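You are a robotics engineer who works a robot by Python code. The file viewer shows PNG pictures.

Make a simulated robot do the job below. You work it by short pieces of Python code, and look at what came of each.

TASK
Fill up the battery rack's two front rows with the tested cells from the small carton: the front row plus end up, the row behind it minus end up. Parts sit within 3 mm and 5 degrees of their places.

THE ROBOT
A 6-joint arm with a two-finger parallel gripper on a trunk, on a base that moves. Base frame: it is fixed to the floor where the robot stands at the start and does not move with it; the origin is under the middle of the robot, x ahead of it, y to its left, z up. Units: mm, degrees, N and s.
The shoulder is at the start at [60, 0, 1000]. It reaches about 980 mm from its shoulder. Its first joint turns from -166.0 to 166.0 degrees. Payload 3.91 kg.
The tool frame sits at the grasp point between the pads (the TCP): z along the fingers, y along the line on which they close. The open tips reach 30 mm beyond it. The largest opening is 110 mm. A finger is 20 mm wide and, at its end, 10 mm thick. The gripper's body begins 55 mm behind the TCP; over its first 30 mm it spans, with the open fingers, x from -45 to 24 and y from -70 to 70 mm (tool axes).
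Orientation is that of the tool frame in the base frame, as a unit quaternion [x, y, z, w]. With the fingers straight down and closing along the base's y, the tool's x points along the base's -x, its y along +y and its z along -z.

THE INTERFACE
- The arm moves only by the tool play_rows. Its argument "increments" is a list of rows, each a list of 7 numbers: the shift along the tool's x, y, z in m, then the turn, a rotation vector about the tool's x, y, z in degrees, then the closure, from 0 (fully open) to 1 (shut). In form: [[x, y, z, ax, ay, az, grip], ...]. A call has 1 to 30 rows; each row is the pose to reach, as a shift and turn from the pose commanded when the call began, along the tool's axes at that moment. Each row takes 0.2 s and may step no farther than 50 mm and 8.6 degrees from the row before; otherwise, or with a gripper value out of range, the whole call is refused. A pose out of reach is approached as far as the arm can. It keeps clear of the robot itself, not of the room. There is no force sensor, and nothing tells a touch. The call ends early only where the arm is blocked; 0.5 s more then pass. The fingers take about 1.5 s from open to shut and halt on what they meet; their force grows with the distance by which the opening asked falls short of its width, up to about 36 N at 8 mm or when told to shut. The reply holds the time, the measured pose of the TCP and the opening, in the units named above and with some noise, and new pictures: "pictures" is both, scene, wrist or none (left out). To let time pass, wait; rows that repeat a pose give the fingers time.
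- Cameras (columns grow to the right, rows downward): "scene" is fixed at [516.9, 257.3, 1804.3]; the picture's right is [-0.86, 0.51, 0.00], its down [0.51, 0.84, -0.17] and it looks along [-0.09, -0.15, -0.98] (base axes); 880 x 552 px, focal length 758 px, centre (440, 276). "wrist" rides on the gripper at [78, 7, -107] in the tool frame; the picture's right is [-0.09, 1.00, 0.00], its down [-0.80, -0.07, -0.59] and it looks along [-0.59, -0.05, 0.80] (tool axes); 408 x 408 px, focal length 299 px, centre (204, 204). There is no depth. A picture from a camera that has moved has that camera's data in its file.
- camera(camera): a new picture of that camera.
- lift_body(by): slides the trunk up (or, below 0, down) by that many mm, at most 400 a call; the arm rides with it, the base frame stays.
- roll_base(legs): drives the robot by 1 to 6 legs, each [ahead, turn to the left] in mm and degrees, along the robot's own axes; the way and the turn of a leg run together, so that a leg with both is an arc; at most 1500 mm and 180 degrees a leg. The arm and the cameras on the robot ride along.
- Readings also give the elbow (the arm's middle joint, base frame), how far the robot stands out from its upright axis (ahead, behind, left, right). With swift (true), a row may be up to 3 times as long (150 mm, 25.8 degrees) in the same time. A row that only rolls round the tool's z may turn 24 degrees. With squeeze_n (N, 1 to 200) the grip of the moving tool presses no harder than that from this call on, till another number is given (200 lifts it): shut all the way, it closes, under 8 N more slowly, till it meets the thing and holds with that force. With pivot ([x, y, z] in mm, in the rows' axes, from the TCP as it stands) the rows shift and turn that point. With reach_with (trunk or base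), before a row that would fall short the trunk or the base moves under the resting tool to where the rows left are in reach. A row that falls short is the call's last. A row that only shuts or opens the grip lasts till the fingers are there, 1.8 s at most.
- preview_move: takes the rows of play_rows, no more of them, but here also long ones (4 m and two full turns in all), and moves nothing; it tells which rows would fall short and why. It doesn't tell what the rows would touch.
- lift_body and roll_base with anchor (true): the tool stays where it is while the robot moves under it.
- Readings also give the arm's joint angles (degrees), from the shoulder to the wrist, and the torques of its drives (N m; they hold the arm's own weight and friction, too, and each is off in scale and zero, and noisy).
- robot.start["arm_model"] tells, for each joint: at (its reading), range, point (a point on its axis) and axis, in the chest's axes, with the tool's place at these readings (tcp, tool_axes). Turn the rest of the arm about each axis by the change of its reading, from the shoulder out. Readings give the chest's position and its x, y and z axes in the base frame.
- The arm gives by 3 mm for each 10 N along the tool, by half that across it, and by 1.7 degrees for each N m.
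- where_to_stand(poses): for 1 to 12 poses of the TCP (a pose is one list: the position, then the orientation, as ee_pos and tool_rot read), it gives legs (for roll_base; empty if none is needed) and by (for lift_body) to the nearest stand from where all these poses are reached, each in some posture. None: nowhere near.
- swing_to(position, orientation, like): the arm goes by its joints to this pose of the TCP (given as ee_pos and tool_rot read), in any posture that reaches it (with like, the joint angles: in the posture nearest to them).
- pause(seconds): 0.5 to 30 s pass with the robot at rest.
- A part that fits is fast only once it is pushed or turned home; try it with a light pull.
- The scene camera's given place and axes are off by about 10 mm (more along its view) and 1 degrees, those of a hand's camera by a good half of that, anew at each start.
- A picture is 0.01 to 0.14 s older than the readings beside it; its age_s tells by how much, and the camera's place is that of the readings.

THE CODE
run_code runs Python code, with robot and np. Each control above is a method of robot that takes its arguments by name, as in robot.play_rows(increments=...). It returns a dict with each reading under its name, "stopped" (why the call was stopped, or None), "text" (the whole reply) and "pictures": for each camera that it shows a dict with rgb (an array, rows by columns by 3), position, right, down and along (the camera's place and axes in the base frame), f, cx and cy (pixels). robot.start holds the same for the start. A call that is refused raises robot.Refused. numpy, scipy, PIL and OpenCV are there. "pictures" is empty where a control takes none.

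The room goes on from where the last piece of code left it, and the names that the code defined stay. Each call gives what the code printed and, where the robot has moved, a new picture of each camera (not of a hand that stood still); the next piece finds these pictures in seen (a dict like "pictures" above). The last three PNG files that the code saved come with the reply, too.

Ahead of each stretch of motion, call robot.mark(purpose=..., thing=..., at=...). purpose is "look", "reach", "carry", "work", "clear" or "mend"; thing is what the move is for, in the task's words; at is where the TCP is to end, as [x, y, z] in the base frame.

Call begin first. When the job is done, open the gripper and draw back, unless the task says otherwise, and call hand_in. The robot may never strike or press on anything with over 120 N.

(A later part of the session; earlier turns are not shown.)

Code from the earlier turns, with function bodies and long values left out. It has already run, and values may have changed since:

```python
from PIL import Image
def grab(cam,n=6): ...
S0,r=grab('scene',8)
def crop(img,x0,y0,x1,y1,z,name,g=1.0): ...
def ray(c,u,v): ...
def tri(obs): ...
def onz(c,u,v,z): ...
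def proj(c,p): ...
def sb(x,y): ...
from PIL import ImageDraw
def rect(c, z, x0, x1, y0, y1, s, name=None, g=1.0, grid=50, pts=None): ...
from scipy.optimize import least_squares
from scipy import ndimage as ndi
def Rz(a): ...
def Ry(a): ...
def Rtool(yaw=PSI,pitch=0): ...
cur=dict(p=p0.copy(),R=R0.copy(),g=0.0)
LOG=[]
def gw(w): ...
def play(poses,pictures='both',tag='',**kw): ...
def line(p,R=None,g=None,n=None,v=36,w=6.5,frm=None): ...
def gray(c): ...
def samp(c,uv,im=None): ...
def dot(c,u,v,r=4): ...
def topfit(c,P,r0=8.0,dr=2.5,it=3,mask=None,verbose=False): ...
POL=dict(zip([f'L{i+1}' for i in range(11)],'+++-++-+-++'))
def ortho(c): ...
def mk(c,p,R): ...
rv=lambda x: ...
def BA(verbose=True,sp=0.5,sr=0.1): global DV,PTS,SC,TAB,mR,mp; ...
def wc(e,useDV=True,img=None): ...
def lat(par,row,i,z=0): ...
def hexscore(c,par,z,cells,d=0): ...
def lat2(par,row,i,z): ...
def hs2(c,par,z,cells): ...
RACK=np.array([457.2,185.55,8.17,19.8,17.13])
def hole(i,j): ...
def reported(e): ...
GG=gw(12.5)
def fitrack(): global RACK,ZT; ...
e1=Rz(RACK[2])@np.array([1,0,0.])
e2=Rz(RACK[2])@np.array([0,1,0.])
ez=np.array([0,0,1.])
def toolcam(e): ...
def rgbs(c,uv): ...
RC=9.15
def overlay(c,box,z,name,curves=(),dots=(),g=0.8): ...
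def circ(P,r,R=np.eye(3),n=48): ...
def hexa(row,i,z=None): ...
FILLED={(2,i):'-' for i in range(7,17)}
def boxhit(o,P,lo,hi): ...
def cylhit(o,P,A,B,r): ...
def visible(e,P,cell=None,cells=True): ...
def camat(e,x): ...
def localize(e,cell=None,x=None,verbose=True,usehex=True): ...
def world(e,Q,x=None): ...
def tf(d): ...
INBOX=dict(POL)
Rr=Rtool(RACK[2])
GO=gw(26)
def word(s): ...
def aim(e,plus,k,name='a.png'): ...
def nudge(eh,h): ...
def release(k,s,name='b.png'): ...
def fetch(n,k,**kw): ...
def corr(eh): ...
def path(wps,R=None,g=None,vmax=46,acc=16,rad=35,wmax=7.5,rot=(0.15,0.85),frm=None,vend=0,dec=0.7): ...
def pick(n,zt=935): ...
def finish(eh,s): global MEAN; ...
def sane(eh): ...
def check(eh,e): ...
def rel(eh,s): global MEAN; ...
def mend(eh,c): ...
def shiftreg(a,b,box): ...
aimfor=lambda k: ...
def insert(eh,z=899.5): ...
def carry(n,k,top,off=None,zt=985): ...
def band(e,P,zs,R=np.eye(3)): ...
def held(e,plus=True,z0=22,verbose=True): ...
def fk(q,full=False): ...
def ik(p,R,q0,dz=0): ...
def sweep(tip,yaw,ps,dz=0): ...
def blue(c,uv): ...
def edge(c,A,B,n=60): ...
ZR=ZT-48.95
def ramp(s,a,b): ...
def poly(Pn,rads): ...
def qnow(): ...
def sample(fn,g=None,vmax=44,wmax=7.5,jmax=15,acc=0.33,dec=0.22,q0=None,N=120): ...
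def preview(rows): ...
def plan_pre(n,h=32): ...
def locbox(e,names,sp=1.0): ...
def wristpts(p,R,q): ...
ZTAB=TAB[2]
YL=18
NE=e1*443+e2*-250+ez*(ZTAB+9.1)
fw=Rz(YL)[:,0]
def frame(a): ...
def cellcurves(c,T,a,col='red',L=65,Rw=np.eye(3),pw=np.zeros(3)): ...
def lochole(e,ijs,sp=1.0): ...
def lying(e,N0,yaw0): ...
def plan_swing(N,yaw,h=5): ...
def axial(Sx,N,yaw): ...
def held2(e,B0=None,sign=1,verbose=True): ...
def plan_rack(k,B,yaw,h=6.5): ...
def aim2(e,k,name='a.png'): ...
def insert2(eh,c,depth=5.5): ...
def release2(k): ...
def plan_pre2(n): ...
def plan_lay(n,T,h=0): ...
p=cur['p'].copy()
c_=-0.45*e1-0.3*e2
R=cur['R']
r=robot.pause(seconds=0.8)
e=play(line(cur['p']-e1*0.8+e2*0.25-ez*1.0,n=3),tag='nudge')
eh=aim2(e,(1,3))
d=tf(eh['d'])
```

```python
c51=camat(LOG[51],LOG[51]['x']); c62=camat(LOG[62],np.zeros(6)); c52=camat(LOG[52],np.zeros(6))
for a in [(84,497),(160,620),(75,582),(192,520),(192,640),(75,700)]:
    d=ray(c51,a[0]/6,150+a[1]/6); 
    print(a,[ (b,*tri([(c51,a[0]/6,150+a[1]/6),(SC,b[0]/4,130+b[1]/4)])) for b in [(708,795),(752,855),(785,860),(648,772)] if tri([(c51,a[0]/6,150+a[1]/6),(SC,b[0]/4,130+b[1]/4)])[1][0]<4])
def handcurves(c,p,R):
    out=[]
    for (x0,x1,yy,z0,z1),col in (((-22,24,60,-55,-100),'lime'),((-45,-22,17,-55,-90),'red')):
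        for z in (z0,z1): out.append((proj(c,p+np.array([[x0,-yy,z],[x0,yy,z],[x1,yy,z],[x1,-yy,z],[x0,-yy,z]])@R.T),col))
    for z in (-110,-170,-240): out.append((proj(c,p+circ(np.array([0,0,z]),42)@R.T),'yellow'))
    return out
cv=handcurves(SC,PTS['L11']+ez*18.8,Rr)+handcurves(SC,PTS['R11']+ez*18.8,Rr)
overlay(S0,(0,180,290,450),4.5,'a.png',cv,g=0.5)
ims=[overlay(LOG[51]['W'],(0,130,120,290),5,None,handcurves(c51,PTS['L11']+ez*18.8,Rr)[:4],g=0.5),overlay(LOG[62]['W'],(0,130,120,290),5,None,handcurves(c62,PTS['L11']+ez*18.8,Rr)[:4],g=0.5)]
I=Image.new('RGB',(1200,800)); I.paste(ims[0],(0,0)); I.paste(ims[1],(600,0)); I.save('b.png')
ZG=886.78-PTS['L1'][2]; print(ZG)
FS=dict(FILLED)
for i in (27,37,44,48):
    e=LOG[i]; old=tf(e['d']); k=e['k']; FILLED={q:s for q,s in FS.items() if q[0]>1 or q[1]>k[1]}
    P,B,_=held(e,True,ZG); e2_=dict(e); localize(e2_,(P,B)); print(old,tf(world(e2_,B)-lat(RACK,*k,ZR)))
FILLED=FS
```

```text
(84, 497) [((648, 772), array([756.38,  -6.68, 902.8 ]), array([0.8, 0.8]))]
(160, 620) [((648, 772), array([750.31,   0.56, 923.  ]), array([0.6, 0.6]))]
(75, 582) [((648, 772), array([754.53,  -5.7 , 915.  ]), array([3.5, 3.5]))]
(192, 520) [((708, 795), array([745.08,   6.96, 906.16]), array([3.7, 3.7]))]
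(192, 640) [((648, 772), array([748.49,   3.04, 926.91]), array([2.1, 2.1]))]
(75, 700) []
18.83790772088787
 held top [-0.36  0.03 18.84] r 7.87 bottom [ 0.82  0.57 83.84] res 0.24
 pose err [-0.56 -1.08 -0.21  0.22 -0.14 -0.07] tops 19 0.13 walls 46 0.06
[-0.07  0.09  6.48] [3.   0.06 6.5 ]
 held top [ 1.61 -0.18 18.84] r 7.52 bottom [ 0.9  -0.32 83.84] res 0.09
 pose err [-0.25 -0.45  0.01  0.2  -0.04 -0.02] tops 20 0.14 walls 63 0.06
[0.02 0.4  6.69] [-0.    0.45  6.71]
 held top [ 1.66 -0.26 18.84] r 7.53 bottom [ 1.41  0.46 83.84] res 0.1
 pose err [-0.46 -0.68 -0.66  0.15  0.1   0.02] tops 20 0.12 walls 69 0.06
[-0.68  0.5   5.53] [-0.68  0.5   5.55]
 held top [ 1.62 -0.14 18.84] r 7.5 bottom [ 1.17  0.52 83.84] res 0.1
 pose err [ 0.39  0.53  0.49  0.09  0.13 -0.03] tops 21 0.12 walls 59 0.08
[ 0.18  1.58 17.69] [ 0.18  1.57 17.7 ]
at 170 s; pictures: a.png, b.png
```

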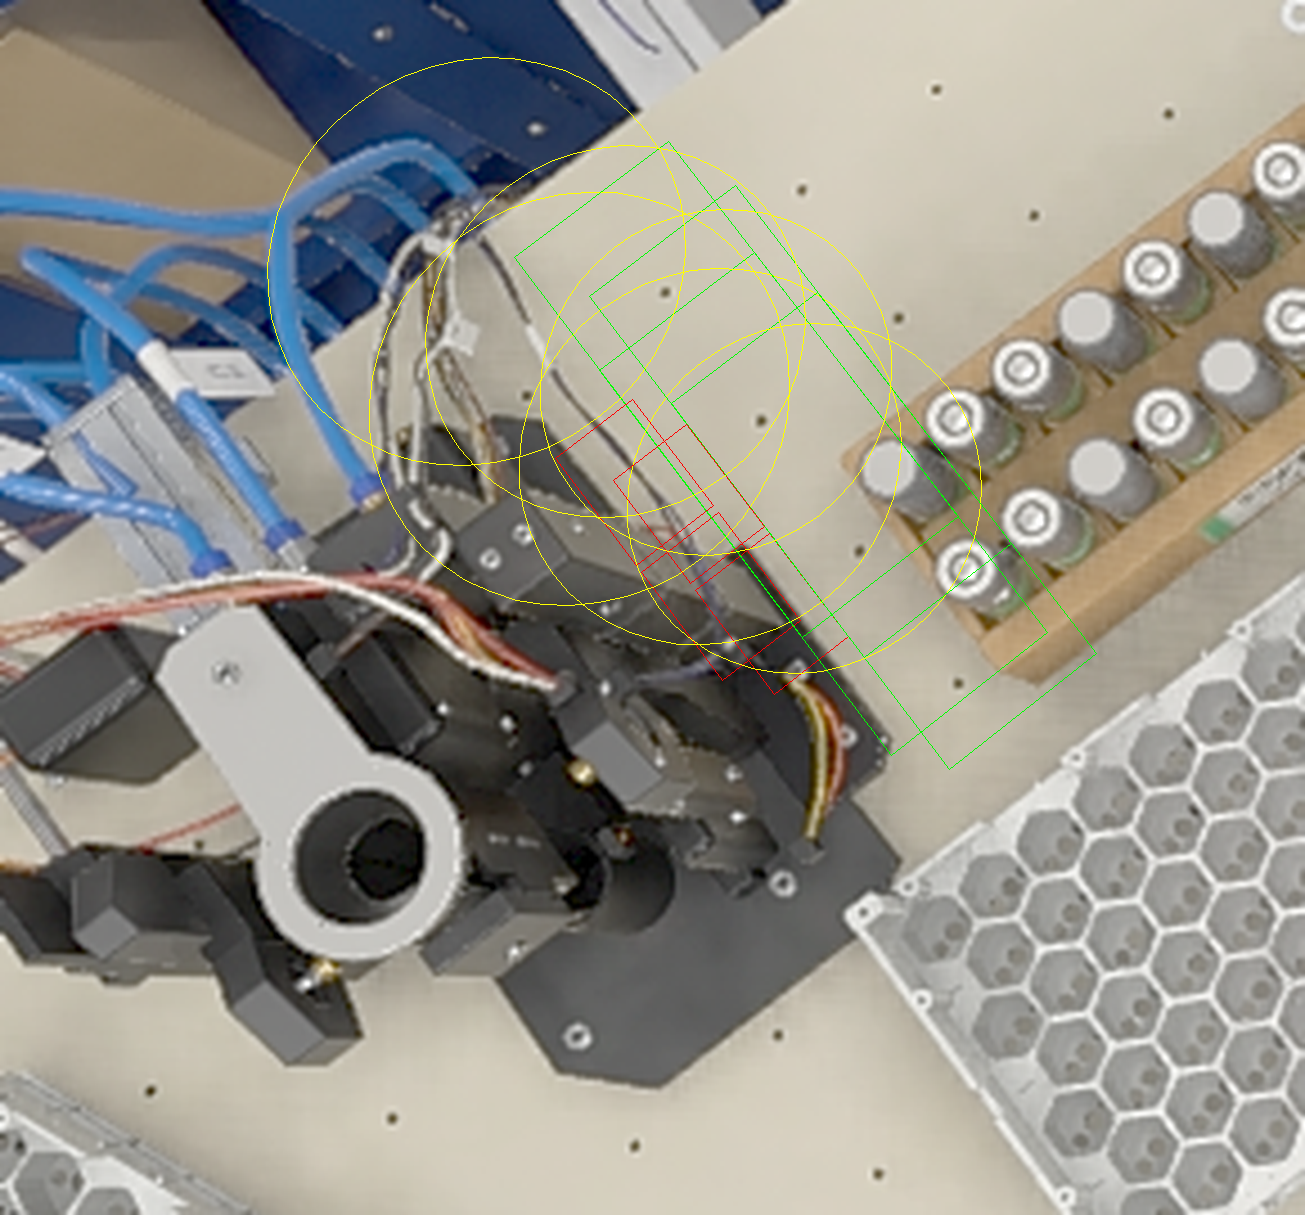

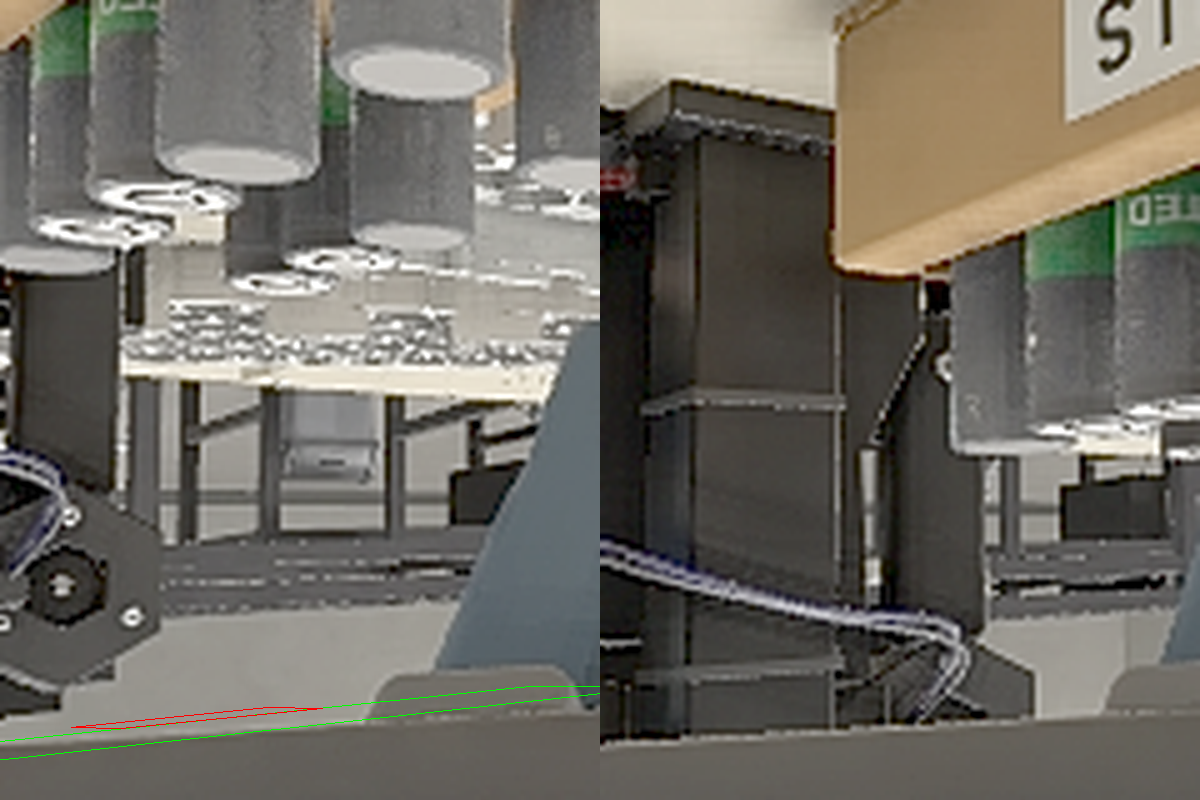

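```python
print('column foot',onz(c62,14.4,147,ZTAB),'scene base corner',onz(SC,470/4,130+573/4,ZTAB+6),onz(SC,660/4,130+688/4,ZTAB+6))
# vertical edge of the column in the wrist view: bearing
for v in (160,200,260):
    d=ray(c62,19.2,v); print(c62['position'],np.degrees(np.arctan2(d[1],d[0])),d[2]/np.hypot(*d[:2]))
for z in (900,930,950,970,1000,1030):
    P=onz(SC,525/4.5,180+497/4.5,z); Q=onz(SC,565/4.5,180+555/4.5,z); print(z,P,Q,np.degrees(np.arctan2(*(P-c62['position'])[1::-1])))
for a in [(84,497),(160,620),(4,625),(192,640)]:
    for b in [(735,772),(737,817),(690,762),(605,687)]:
        p,er=tri([(c51,a[0]/6,150+a[1]/6),(SC,b[0]/4.5,180+b[1]/4.5)])
        if er[0]<2: print(a,b,p,er)
print('plate corner',tri([(c51,32,150+520/6),(c62,(1033-600)/5,130+672/5)]))
crop(S0['rgb'],60,260,210,400,8,'a.png',0.45)
```

```text
column foot [772.34 -55.59 800.09] scene base corner [ 801.16 -123.64  806.09] [765.01 -56.63 806.09]
[ 506.68 -182.47  895.02] 26.268802459302744 -0.2844927334822903
[ 506.68 -182.47  895.02] 26.441027982487153 -0.1656005561983829
[ 506.68 -182.47  895.02] 26.688331599909695 0.005122508838022162
900 [785.02 -69.7  900.  ] [783.01 -50.27 900.  ] 22.054934163209232
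930 [776.2  -58.88 930.  ] [774.26 -40.1  930.  ] 24.63333551287923
950 [770.32 -51.67 950.  ] [768.43 -33.32 950.  ] 26.387036566150623
970 [764.45 -44.45 970.  ] [762.6  -26.54 970.  ] 28.165440399582028
1000 [ 755.63  -33.63 1000.  ] [ 753.85  -16.38 1000.  ] 30.872804265968046
1030 [ 746.81  -22.81 1030.  ] [ 745.1    -6.21 1030.  ] 33.61799903296909
(4, 625) (605, 687) [783.25  -6.61 922.01] [0.3 0.3]
(192, 640) (690, 762) [773.61  20.75 925.46] [1.9 1.9]
plate corner (array([777.38,  20.33, 905.42]), array([0.1, 0.1]))
at 170 s; pictures: a.png
```

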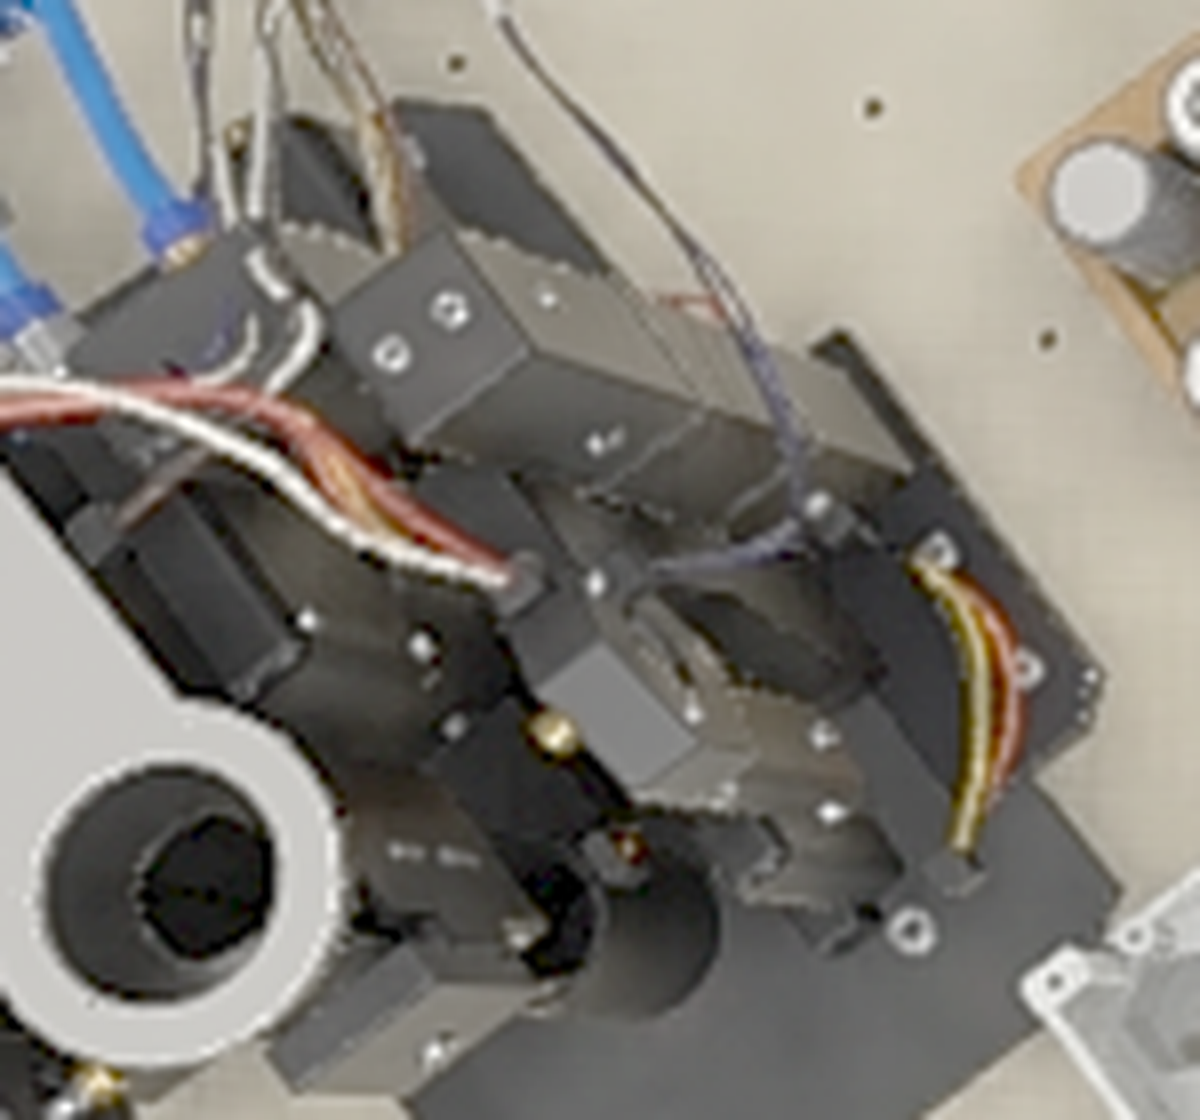

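```python
Rr=Rtool(RACK[2]); MEAN=np.array([0.35,-0.5,0])
def held(e,plus=True,z0=None,verbose=True,B0=None):
    z0=ZG; ct=toolcam(e); r0=7.48 if plus else 7.15; P=np.array([0,0,z0*1.])
    P,r,er=topfit(ct,P,r0,2.8); P,r,er=topfit(ct,P,r0,1.0)
    B=np.array([P[0]-0.6,0.3,z0+65.]) if B0 is None else B0.copy(); a=np.radians(np.linspace(-70,70,51))+np.arctan2(mp[1],mp[0]); D=np.stack([np.cos(a),np.sin(a),0*a],1)
    D=D[visible(e,(B+D*9.6)@e['R'].T+e['p'],None,True)|((B+D*9.6)@e['R'][2]+e['p'][2]>ZT)]
    if len(D)<8: return P,B,B[None]
    for dr in (1.6,1.0,0.8):
        rs=np.arange(RC-dr,RC+dr,0.05); I=rgbs(ct,proj(ct,B+D[:,None]*rs[None,:,None])).mean(2)
        G=-ndi.gaussian_filter1d(I,6,axis=1,order=1,mode='nearest'); j=G.argmax(1); ok=G.max(1)>0.3*np.median(G.max(1))
        E=(D[:,:2]*rs[j][:,None])[ok]
        f=least_squares(lambda x:np.hypot(*(E-x).T)-RC,[0,0],loss='cauchy',f_scale=.15); pts=B+np.c_[E,0*E[:,0]]; B[:2]+=f.x
    if verbose: print(' held top',P,'r',round(r,2),'bottom',B,'n',len(E),'res',np.median(abs(f.fun)).round(2))
    return P,B,pts
def gripcheck(e,n):
    e['W'],_=grab('wrist',3); del INBOX[n]
    ct=toolcam(e); Q,r,er=topfit(ct,[0,0,ZG],7.45 if POL[n]=='+' else 7.15,2.8); print(' in hand',Q,round(r,2),round(er,2)); e['top']=Q; return e
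def high(n,k,top,zt=990):
    tgt=lat(RACK,*k,ZT+8); B=np.array([top[0]-0.55,0.3,ZG+65]); hv=tgt-Rr@B-MEAN+0.5*e1
    robot.mark(purpose='carry',thing=f'{word(POL[n])} cell to the {"front" if k[0]==1 else "second"} row of the battery rack',at=[*map(float,hv[:2]),899.5])
    p=cur['p']; rows=path([[p[0],p[1],zt],[hv[0],hv[1],zt-5],hv],Rr,rad=[30,14],dec=0.45)
    e=play(rows,tag=f'high{k}'); return aim(e,POL[n]=='+',k)
P=PTS['R2']; pg=P+ez*ZG; p=cur['p'].copy(); f=poly([p,[p[0],p[1],938],[P[0],P[1],938],pg],[16,24])
rows=sample(lambda s:(f(s),Rtool(RACK[2],45-45*ramp(s,.1,.8))),GO,dec=0.15)
print([round(min((p+R@np.array([x,0,30]))[2] for x in(10,-10))) for p,R,g in rows])
robot.mark(purpose='reach',thing='minus-up cell in the small carton',at=list(map(float,pg)))
eg=gripcheck(play(rows+[(pg,Rr,GO),(pg,Rr,GG)],tag='gripR2'),'R2')
if 16<eg['r']['gripper_width']<18.5: eH=high('R2',(2,6),eg['top'])
```

```text
rows 15 joints min [-24.  16.  87.  -1.  39. -16.] max [  8.  45. 119.  11.  95.  13.] end [  8.  22. 119.  -0.  39. -16.] min|j6| 39.0
[866, 886, 908, 908, 907, 906, 906, 907, 908, 907, 900, 883, 869, 860, 857]
75 gripR2 t 173.9 cmd [504.04 -62.78 886.78] err [ 0.36 -0.32  0.62] rot [-0.12  0.11  0.  ] w 17.3 chest [0.5, 0.0, 1000.8]
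 in hand [ 1.36 -0.17 18.84] 7.21 0.05
76 high(2, 6) t 177.4 cmd [459.   295.4  960.64] err [-1.5   0.7  -1.54] rot [-0.12  0.11  0.  ] w 17.4 chest [0.6, 0.2, 1000.7]
 held top [ 1.3  -0.17 18.84] r 7.22 bottom [-0.23 -0.07 83.84] n 42 res 0.12
 pose err [-0.49 -1.22 -0.66  0.13  0.08 -0.09] tops 31 0.08 walls 16 0.15
 bottom off [ 0.53 -0.76 56.29] top off [ -0.94  -1.01 121.29]
at 177 s; pictures: scene, wrist, a.png
```

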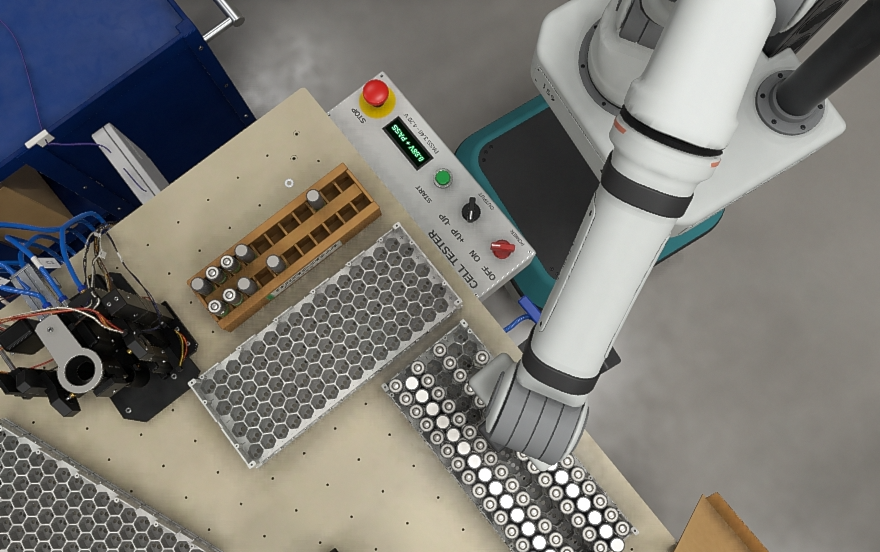

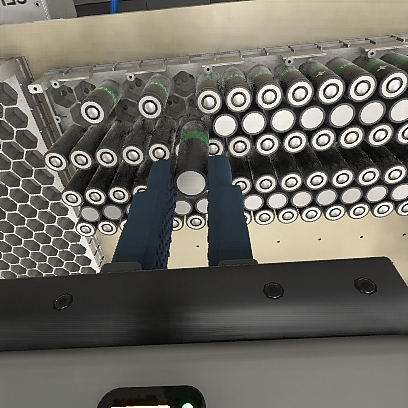

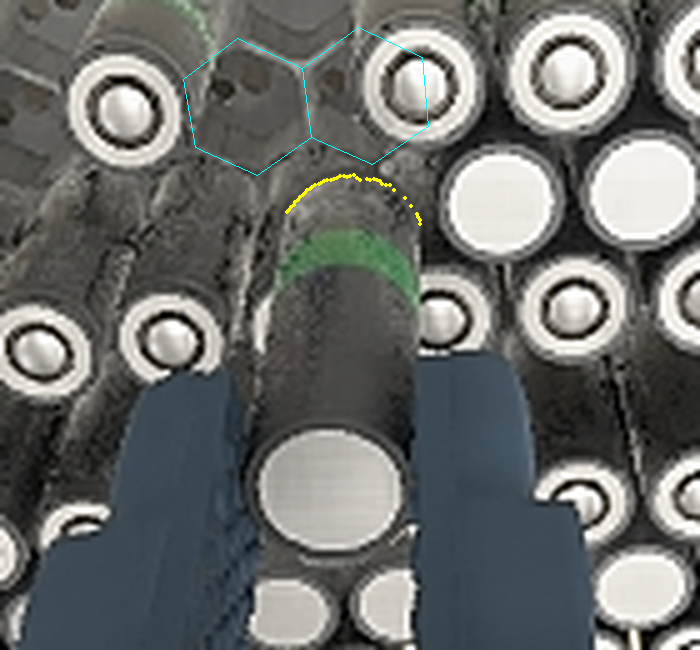

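```python
def green(c,uv):
    I=rgbs(c,uv); return I[...,1]-0.5*(I[...,0]+I[...,2])
for i in (55,64):
    e=LOG[i]; Nn,yy=lying(e,NE+fw*1,YL); c=camat(e,e['x']); f=Rz(yy)[:,0]; l=Rz(yy)[:,1]; s=np.arange(-4,70,.05)
    uv=np.array([proj(c,Nn+f*s[:,None]+9.05*(ez*np.cos(a)+l*np.sin(a))) for a in np.radians(np.linspace(-50,0,6))])
    G=ndi.gaussian_filter1d(green(c,uv).mean(0),6,order=1); I=ndi.gaussian_filter1d(rgbs(c,uv).mean((0,2)),6,order=1,mode='nearest')
    m=(s>10)&(s<45); print('band',s[m][G[m].argmax()],s[m][G[m].argmin()],'ends',s[:160][I[:160].argmin()],s[-200:][I[-200:].argmax()])
def band(e,P,plus,S=(19.6,29.3)):
    ct=toolcam(e); out=[]; ds=S if plus else (65-S[1],65-S[0])
    for d_,sg in zip(ds,(-1,1)):
        B=np.array([P[0],P[1],ZG+d_]); a=np.radians(np.linspace(-62,62,41))+np.arctan2(mp[1],mp[0]); D=np.stack([np.cos(a),np.sin(a),0*a],1)
        Wp=(B+D*9.6)@e['R'].T+e['p']; D=D[visible(e,Wp,None,True)]
        if len(D)<10: out.append([np.nan]*2); continue
        for dr in (2.0,1.0):
            rs=np.arange(RC-dr,RC+dr,0.05); F=green(ct,proj(ct,B+D[:,None]*rs[None,:,None]))
            G=-sg*ndi.gaussian_filter1d(F,7,axis=1,order=1,mode='nearest'); j=G.argmax(1); E=D[:,:2]*rs[j][:,None]
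            f=least_squares(lambda x:np.hypot(*(E-x).T)-RC,[0,0],loss='cauchy',f_scale=.15); B[:2]+=f.x
        out.append((B[:2]-P[:2])*65/d_)
    return np.array(out)
FS=dict(FILLED)
for i in (9,14,18,23,31,37,40,44,48):
    e=LOG[i]; k=e['k']; FILLED={q:s for q,s in FS.items() if q[0]>1 or q[1]>k[1]}
    P,B,_=held(e,True,verbose=False); print(i,'B-P',(B-P)[:2],'band',band(e,P,True).ravel())
FILLED=FS
P,B=eH['cell']; print('now',(B-P)[:2],band(eH,P,False).ravel())
crop(eH['W']['rgb'],168,108,222,200,11,'a.png',0.8)
```

```text
lying [ 474.58 -184.71   17.28] vs [ 474.46 -185.54] 18 res 0.42
band 20.94999999999991 30.549999999999876 ends 0.4499999999999842 64.94999999999976
 lying [ 474.5  -188.28   18.62] vs [ 474.46 -185.54] 18 res 0.67
band 20.94999999999991 30.59999999999988 ends 0.499999999999984 64.89999999999975
9 B-P [-0.7   0.45] band [1.01 1.22 0.32 0.62]
14 B-P [-0.68  0.83] band [1.03 1.61 0.32 1.06]
18 B-P [-0.26 -0.2 ] band [1.68 0.7  1.1  0.08]
23 B-P [-0.31  0.75] band [1.18 1.44 1.15 1.05]
31 B-P [-0.52  0.87] band [0.86 1.66 0.83 1.46]
37 B-P [-0.72 -0.15] band [0.89 0.53 0.81 0.34]
40 B-P [ 1.17 -0.27] band [2.5  0.71 2.56 0.09]
44 B-P [-0.24  0.71] band [1.47 1.31 1.37 1.1 ]
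48 B-P [-0.44  0.67] band [1.26 1.64 0.78 1.  ]
now [-1.54  0.1 ] [-1.44  0.03 -1.02  0.11]
at 177 s; pictures: a.png
```

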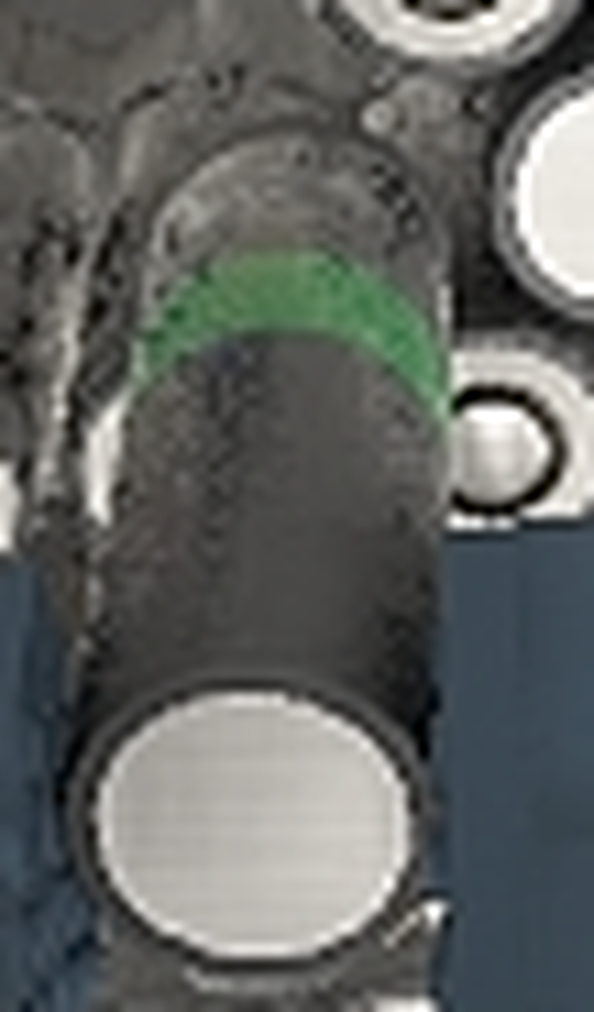

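```python
def bandraw(e,P,plus):
    ds=np.array((20.5,30.1) if plus else (34.36,43.98)); b=band(e,P,plus,S=(20.5,30.1) if plus else (65-43.98,65-34.36)); return b*ds[:,None]/65,ds
FS=dict(FILLED); res=[]
for i in (9,14,18,23,31,37,40,44,48):
    e=LOG[i]; k=e['k']; FILLED={q:s for q,s in FS.items() if q[0]>1 or q[1]>k[1]}
    P,B,_=held(e,True,verbose=False); b,ds=bandraw(e,P,True); r=b-(B-P)[:2]*ds[:,None]/65; res.append(r); print(i,r.ravel())
FILLED=FS; BB=np.mean(res,0); print('mean',BB.ravel(),np.std(res,0).ravel())
P,B=eH['cell']; b,ds=bandraw(eH,P,False); print('now',(b*65/ds[:,None]).ravel(),((b-BB)*65/ds[:,None]).ravel())
```

```text
9 [0.09 0.13 0.1  0.02]
14 [0.09 0.11 0.1  0.03]
18 [0.15 0.19 0.26 0.06]
23 [0.03 0.1  0.3  0.07]
31 [-0.02  0.12  0.26  0.19]
37 [0.06 0.13 0.34 0.14]
40 [-0.05  0.21  0.26  0.09]
44 [0.09 0.09 0.37 0.1 ]
48 [0.09 0.2  0.2  0.07]
mean [0.06 0.14 0.24 0.09] [0.06 0.04 0.09 0.05]
now [-0.37  0.23 -0.18  0.26] [-0.48 -0.04 -0.54  0.13]
at 177 s; pictures: none, as the robot has not moved
```

```python
def inhand(e,plus):
    P,B,pts=held(e,plus,verbose=False); b,ds=bandraw(e,P,plus); est=(b-BB)*65/ds[:,None]
    Bb=np.r_[P[:2]+np.nanmean(est,0),ZG+65] if not np.isnan(est).all() else None
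    print(' top',P[:2],'foot by edge',B[:2],'by band',None if Bb is None else Bb[:2],est.ravel())
    if plus and Bb is not None and np.linalg.norm(B-Bb)<0.7: return P,0.65*B+0.35*Bb
    return P,(Bb if Bb is not None else B)
def aim(e,plus,k,name='a.png',cell=None):
    e['W'],_=grab('wrist',6); P,B=inhand(e,plus)
    if cell is not None:
        print(' (kept foot',cell[1][:2],'top shift',(P-cell[0])[:2],')'); e['now']=(P,B); P,B=cell
    e['cell']=(P,B); x=localize(e,(P,B)); e['d']=world(e,B)-lat(RACK,*k,ZR); e['k']=k
    print(' foot off',tf(e['d']),'top off',tf(world(e,P)-lat(RACK,*k,ZR)))
    ct=toolcam(e); c=camat(e,x)
    overlay(ct,(125,85,265,215),5,name,[(proj(c,hexa(*k)),'cyan'),(proj(ct,circ(B,RC)),'red')]); return e
aimfor=lambda k:0.5*e1-0.03*e2
def sink(eH,plus,h=3.5):
    k=eH['k']; d=eH['d']-0.75*(eH['x'][:3]-MEAN); c=aimfor(k)-d; c[2]=0; p=cur['p'].copy(); z=ZR+h+ZG+65; D=p[2]-z
    rows=[(p+c*t-ez*D*s,Rr,cur['g']) for t,s in zip((.8,1,1,1,1,1,1),(.04,.17,.38,.62,.83,.955,1))]
    return aim(play(rows,tag=f'hover{k}'),plus,k,cell=eH['cell'])
def corr(eh):
    d=eh['d']-DEC*(eh['x'][:3]-MEAN); c=aimfor(eh['k'])-d; c[2]=0; return c
DEC=0.4
eH=aim(eH,False,(2,6),'b.png'); eh=sink(eH,False)
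```

```text
top [ 1.3  -0.17] foot by edge [-0.24 -0.06] by band [ 0.79 -0.13] [-0.47 -0.04 -0.55  0.12]
 pose err [-0.5  -1.22 -0.67  0.13  0.07 -0.09] tops 31 0.08 walls 16 0.15
 foot off [-0.49 -0.82 56.28] top off [ -0.94  -1.02 121.28]
77 hover(2, 6) t 179.2 cmd [459.25 295.78 907.19] err [-0.65 -0.88  0.01] rot [-0.12  0.11  0.  ] w 17.4 chest [0.5, 0.0, 1000.7]
 top [ 1.3  -0.16] foot by edge [-0.1   0.02] by band [1.28 0.89] [ 0.13  1.37 -0.16  0.75]
 (kept foot [ 0.79 -0.13] top shift [-0.  0.] )
 pose err [-0.39 -1.18 -0.46  0.16  0.11 -0.08] tops 23 0.09 walls 12 0.15
 foot off [-0.14 -0.41  3.05] top off [-0.55 -0.64 68.05]
at 179 s; pictures: scene, wrist, b.png, a.png
```

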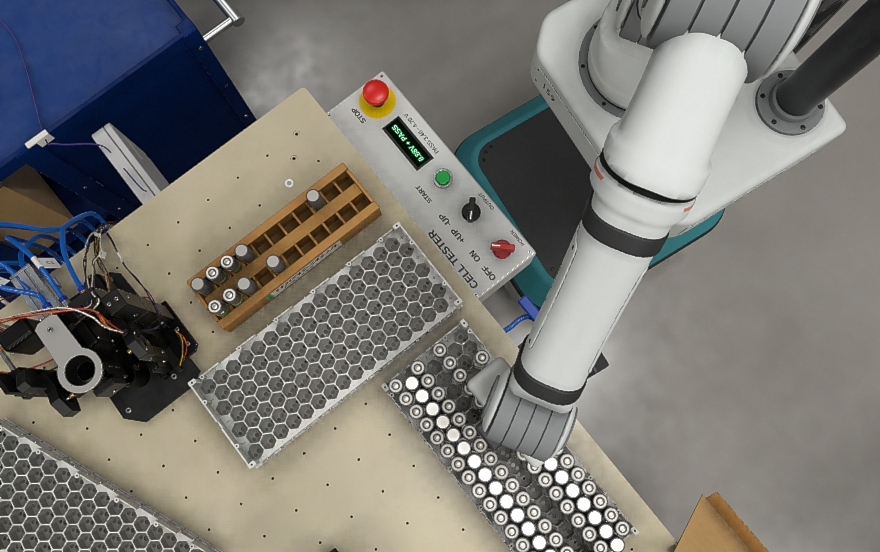

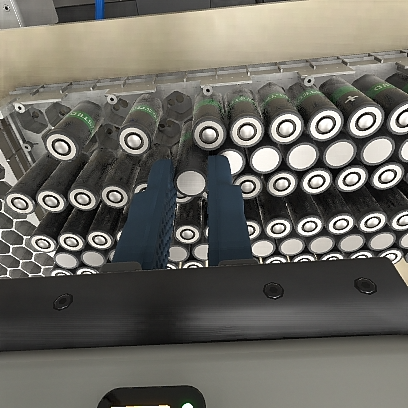

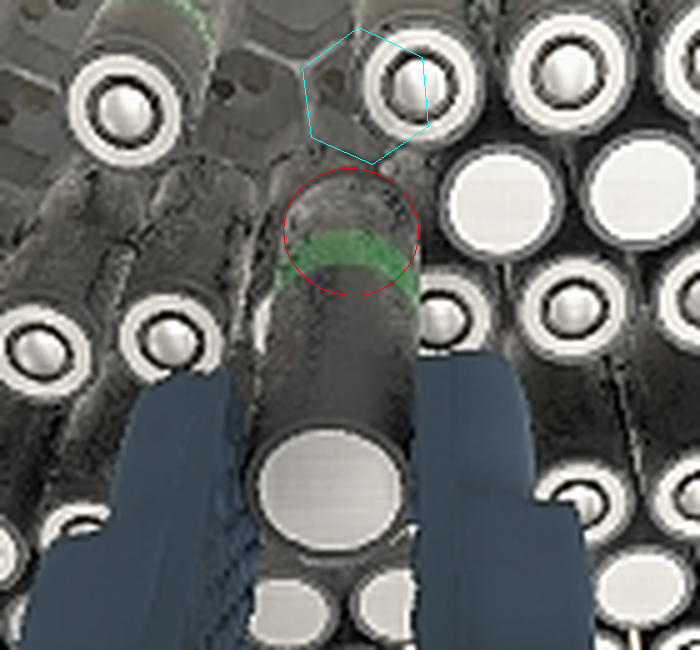

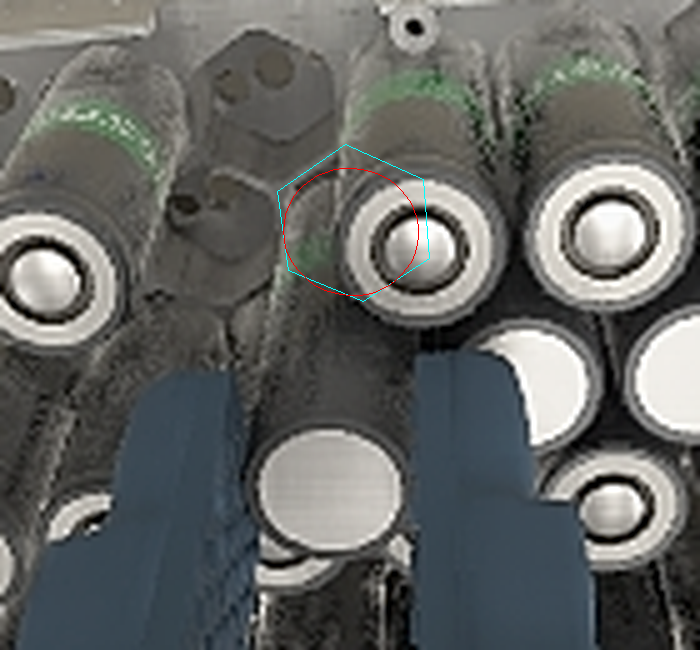

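```python
def corr(eh):
    d=tf(eh['d']); return 0.75*(0.55-d[0])*e1+0.85*(-0.02-d[1])*e2
def insert(eh,z=899.5):
    c=corr(eh); p0_=cur['p'].copy(); D=p0_[2]-z
    rows=[(p0_+c*t-ez*D*s,cur['R'],cur['g']) for t,s in zip((0.9,1,1,1),(0.1,0.4,0.75,1))]
    print(' corr',tf(c)); return check(eh,play(rows,tag='insert'))
MEAN=np.array([-0.1,-1.0,0])
print(finish(eh,'-'))
```

```text
corr [0.52 0.33 0.  ]
78 insert t 180.4 cmd [459.72 296.18 899.5 ] err [-0.92 -1.18  4.1 ] rot [ 0.12 -0.11  0.  ] w 17.3 chest [0.1, -0.3, 1000.9]
 pose err [-0.84 -0.4   4.2   0.33 -0.12 -0.04] tops 21 0.09 walls 8 0.11
 bottom off [0.41 0.96 0.01] top shift [-0.09  0.02  0.  ] torq -18.3 -14.0
NOT IN
False
at 180 s; pictures: scene, wrist
```

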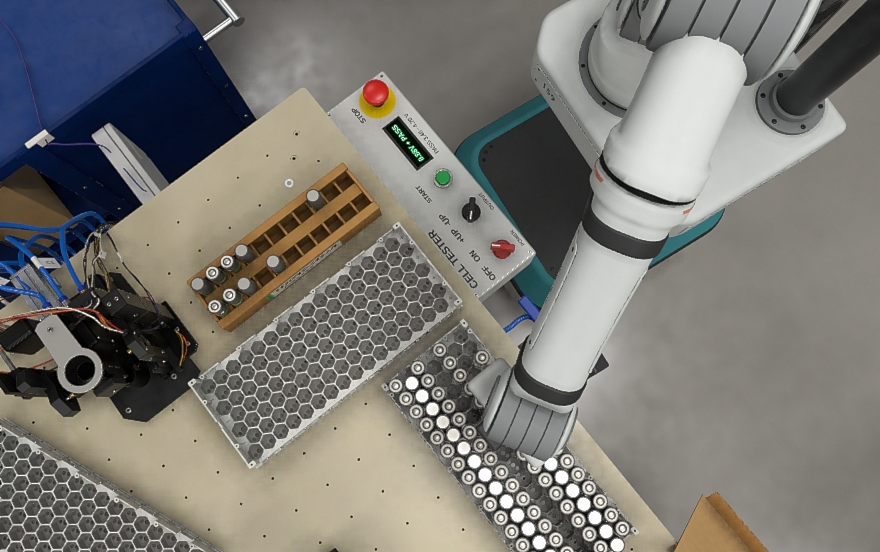

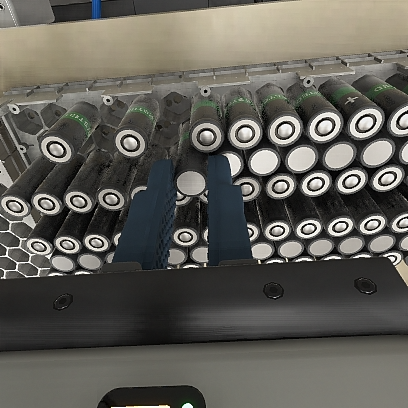

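```python
robot.mark(purpose='mend',thing='minus-up cell caught on the pocket rim',at=[459.8,295.6,899.5])
p=cur['p'].copy(); c_=-0.6*e2
e=play([(p+ez*3.5,Rr,GG),(p+ez*6+c_*0.6,Rr,GG),(p+ez*6.5+c_,Rr,GG)],tag='ease'); eh2=aim(e,False,(2,6),cell=eh['cell'])
print([shiftreg(eh['W'],x['W'],(180,128,190,142)) for x in (LOG[78],e)])
ims=[overlay(x['W'],(172,108,206,160),13,None,[(proj(camat(x,x['x']),hexa(2,6)),'cyan')],g=0.7) for x in (eh,LOG[78],e)]
I=Image.new('RGB',(442*3,676)); [I.paste(m,(442*i,0)) for i,m in enumerate(ims)]; I.save('b.png')
```

```text
79 ease t 181.2 cmd [459.8  295.58 906.  ] err [-1.   -0.18 -1.1 ] rot [ 0.23  0.02 -0.11] w 17.3 chest [0.4, 0.0, 1000.6]
 top [ 1.2  -0.14] foot by edge [ 0.33 -0.26] by band [1.68 0.4 ] [0.5  0.54 0.46 0.54]
 (kept foot [ 0.79 -0.13] top shift [-0.1   0.02] )
 pose err [-0.54 -0.84 -1.    0.23  0.01 -0.06] tops 23 0.09 walls 6 0.15
 foot off [ 0.43 -0.23  1.31] top off [-0.1  -0.54 66.3 ]
[array([-0.51, -0.34]), array([-0.22, -0.45])]
at 181 s; pictures: scene, wrist, a.png, b.png
```

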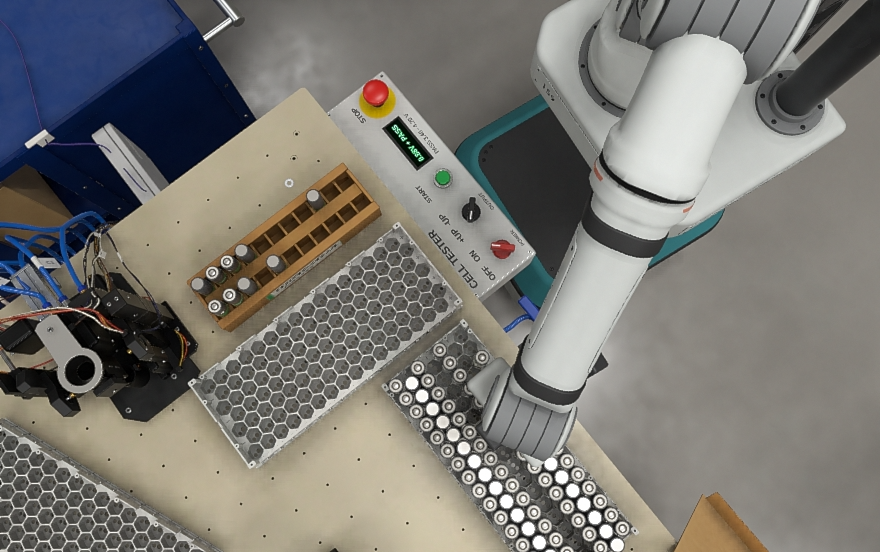

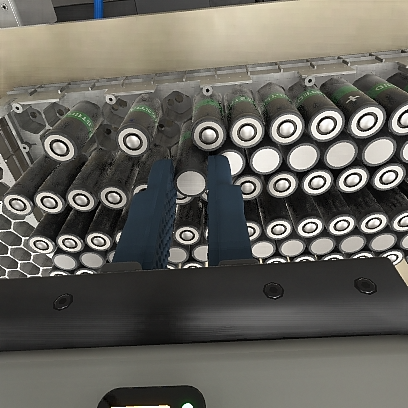

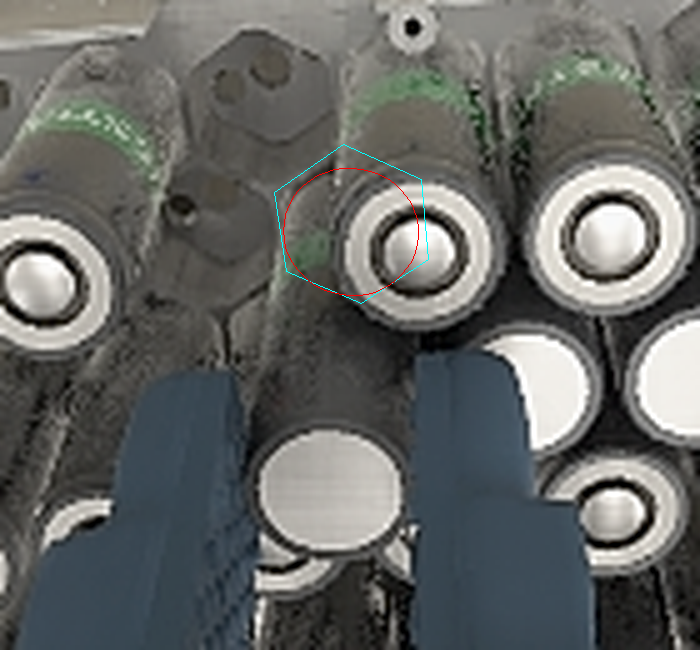

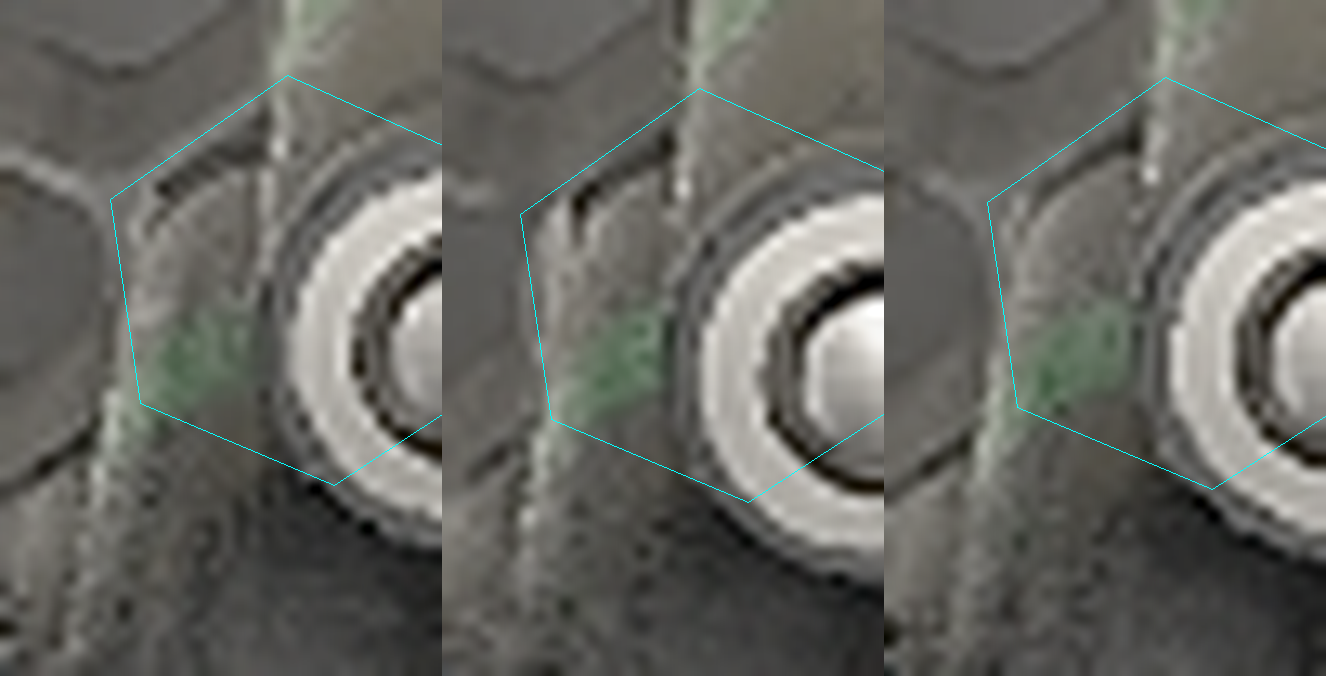

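```python
P,B=eh2['cell']; eh2['cell']=(eh2['now'][0],B+np.array([0.45,-0.05,0])); eh2['d']=world(eh2,eh2['cell'][1])-lat(RACK,2,6,ZR)
MEAN=np.array([-0.1,-0.55,0])
def corr(eh):
    d=tf(eh['d']-DEC*(np.r_[eh['x'][:2],0]-MEAN)); return (0.65-d[0])*e1+(-0.02-d[1])*e2
DEC=0.55
print(finish(eh2,'-'))
```

```text
corr [0.41 0.14 0.  ]
80 insert t 182.3 cmd [460.18 295.77 899.5 ] err [-0.48  0.33  3.7 ] rot [ 0.24 -0.1  -0.11] w 17.3 chest [0.1, -0.3, 1000.9]
 pose err [-0.55 -0.49  4.01  0.27 -0.08 -0.02] tops 21 0.08 walls 5 0.09
 bottom off [ 0.57  0.23 -0.18] top shift [-0.12  0.01  0.  ] torq -18.59 -13.72
NOT IN
False
at 182 s; pictures: scene, wrist
```

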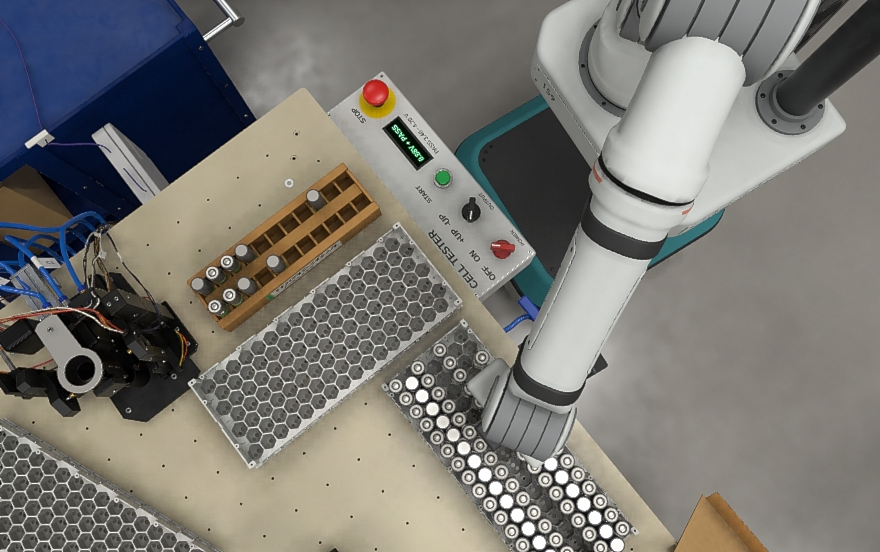

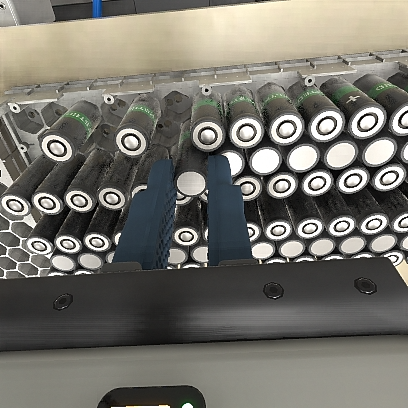

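```python
eb=LOG[-1]; eb['W'],_=grab('wrist',20)
FS=dict(FILLED)
for i in (31,37,40,44,48):
    e=dict(LOG[i]); k=e['k']; FILLED={q:s for q,s in FS.items() if q[0]>1 or q[1]>k[1]}
    P,B,_=held(e,True,verbose=False); o=[]
    for uh in (True,False): localize(e,(P,B),verbose=False,usehex=uh); o.append(tf(world(e,B)-lat(RACK,*k,ZR)))
    print(i,o[0],'tops only - both',o[1]-o[0])
FILLED=FS
print([shiftreg(LOG[77]['W'],x['W'],(180,128,190,142)) for x in (LOG[78],LOG[79],eb)]); inhand(eb,False)
e=eb; c=camat(e,e['x']); C=lat(RACK,2,6,0)
a=rect(c,ZR,C[0]-32,C[0]+16,C[1]-26,C[1]+14,16,None,grid=0,g=0.7)
I=Image.fromarray(a); d=ImageDraw.Draw(I)
for Q,col in ((hexa(2,6),'cyan'),(hexa(2,5),'cyan'),(hexa(1,6),'cyan'),(circ(C,9.1),'red')):
    d.line([((C[1]+14-q[1])*16,(C[0]+16-q[0])*16) for q in Q],fill=col)
J=Image.new('RGB',(1280,768)); J.paste(Image.fromarray(a),(0,0)); J.paste(I,(640,0)); J.save('a.png')
```

```text
31 [-0.21  0.07 18.09] tops only - both [-0.11 -0.09  0.22]
37 [0.   0.44 6.71] tops only - both [-0.17 -0.1   0.24]
40 [0.63 0.45 2.54] tops only - both [-0.19 -0.13  0.28]
44 [-0.69  0.5   5.55] tops only - both [-0.02 -0.05  0.08]
48 [ 0.17  1.57 17.7 ] tops only - both [-0.01 -0.09  0.13]
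[array([-0.51, -0.34]), array([-0.22, -0.45]), array([-0.35, -0.79])]
 top [ 1.08 -0.14] foot by edge [ 0.88 -0.32] by band [2.27 0.52] [1.17 0.59 1.21 0.73]
at 182 s; pictures: a.png
```

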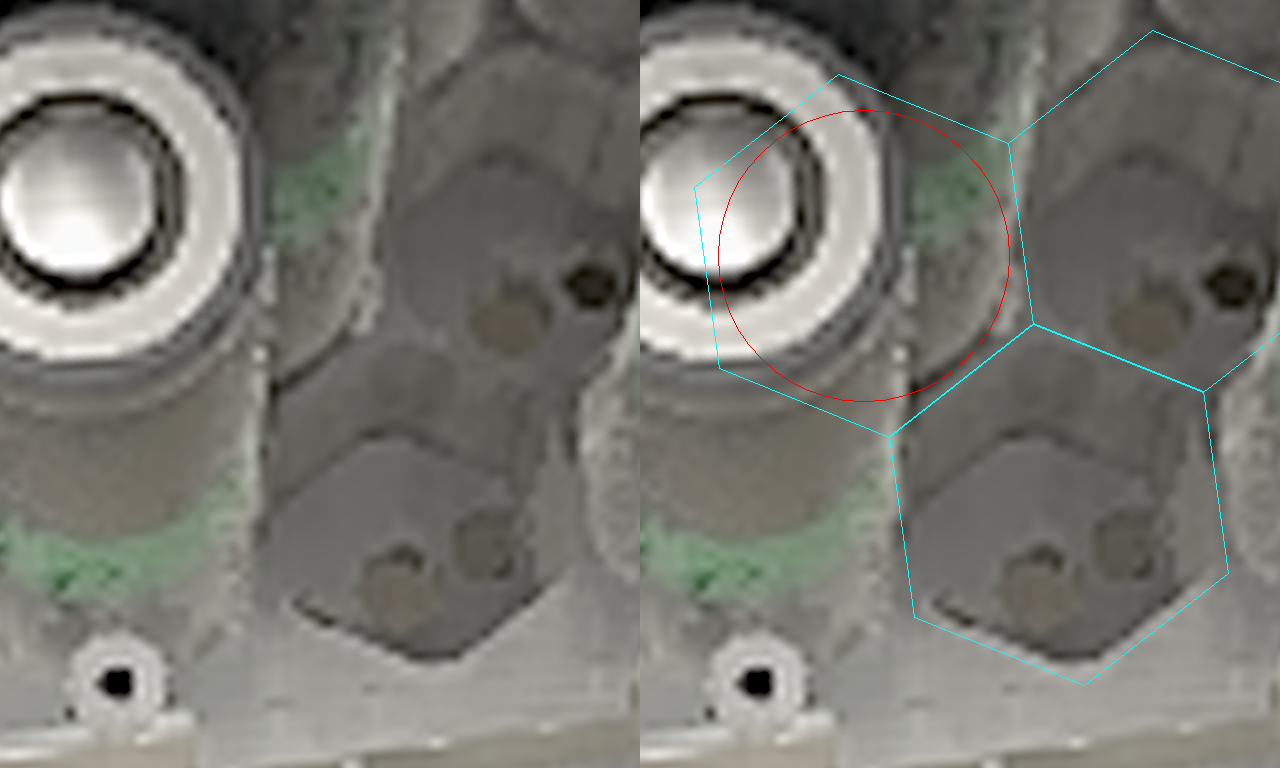

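```python
robot.mark(purpose='mend',thing='minus-up cell caught on the pocket rim',at=[461.2,295.7,899.5])
p=cur['p'].copy(); c_=0.95*e1-0.2*e2; GG=1.0
e=play([(p+ez*3.5,Rr,GG),(p+ez*6+c_*0.7,Rr,GG),(p+ez*6.3+c_,Rr,GG),(p+ez*6.3+c_,Rr,GG)],tag='ease'); eh3=aim(e,False,(2,6),cell=eh2['cell'])
print([shiftreg(LOG[77]['W'],x['W'],(180,128,190,142)) for x in (LOG[79],eb,e)])
ims=[overlay(x['W'],(172,108,206,160),13,None,[(proj(camat(x,x['x']),hexa(2,6)),'cyan')],g=0.7) for x in (LOG[79],eb,e)]
I=Image.new('RGB',(442*3,676)); [I.paste(m,(442*i,0)) for i,m in enumerate(ims)]; I.save('b.png')
```

```text
81 ease t 183.1 cmd [461.15 295.71 905.8 ] err [-1.75 -0.51 -0.2 ] rot [ 0.11  0.12 -0.11] w 16.9 chest [0.5, 0.1, 1000.7]
 top [ 1.02 -0.14] foot by edge [ 1.01 -0.75] by band [2.58 0.44] [1.57 0.7  1.55 0.47]
 (kept foot [ 1.24 -0.18] top shift [-0.18  0.  ] )
 pose err [-0.99 -1.72 -0.54  0.08  0.11 -0.02] tops 23 0.09 walls 7 0.05
 foot off [ 0.61 -1.36  1.57] top off [ 0.76 -1.43 66.57]
[array([-0.22, -0.45]), array([-0.35, -0.79]), array([ 0.  , -1.35])]
at 183 s; pictures: scene, wrist, a.png, b.png
```

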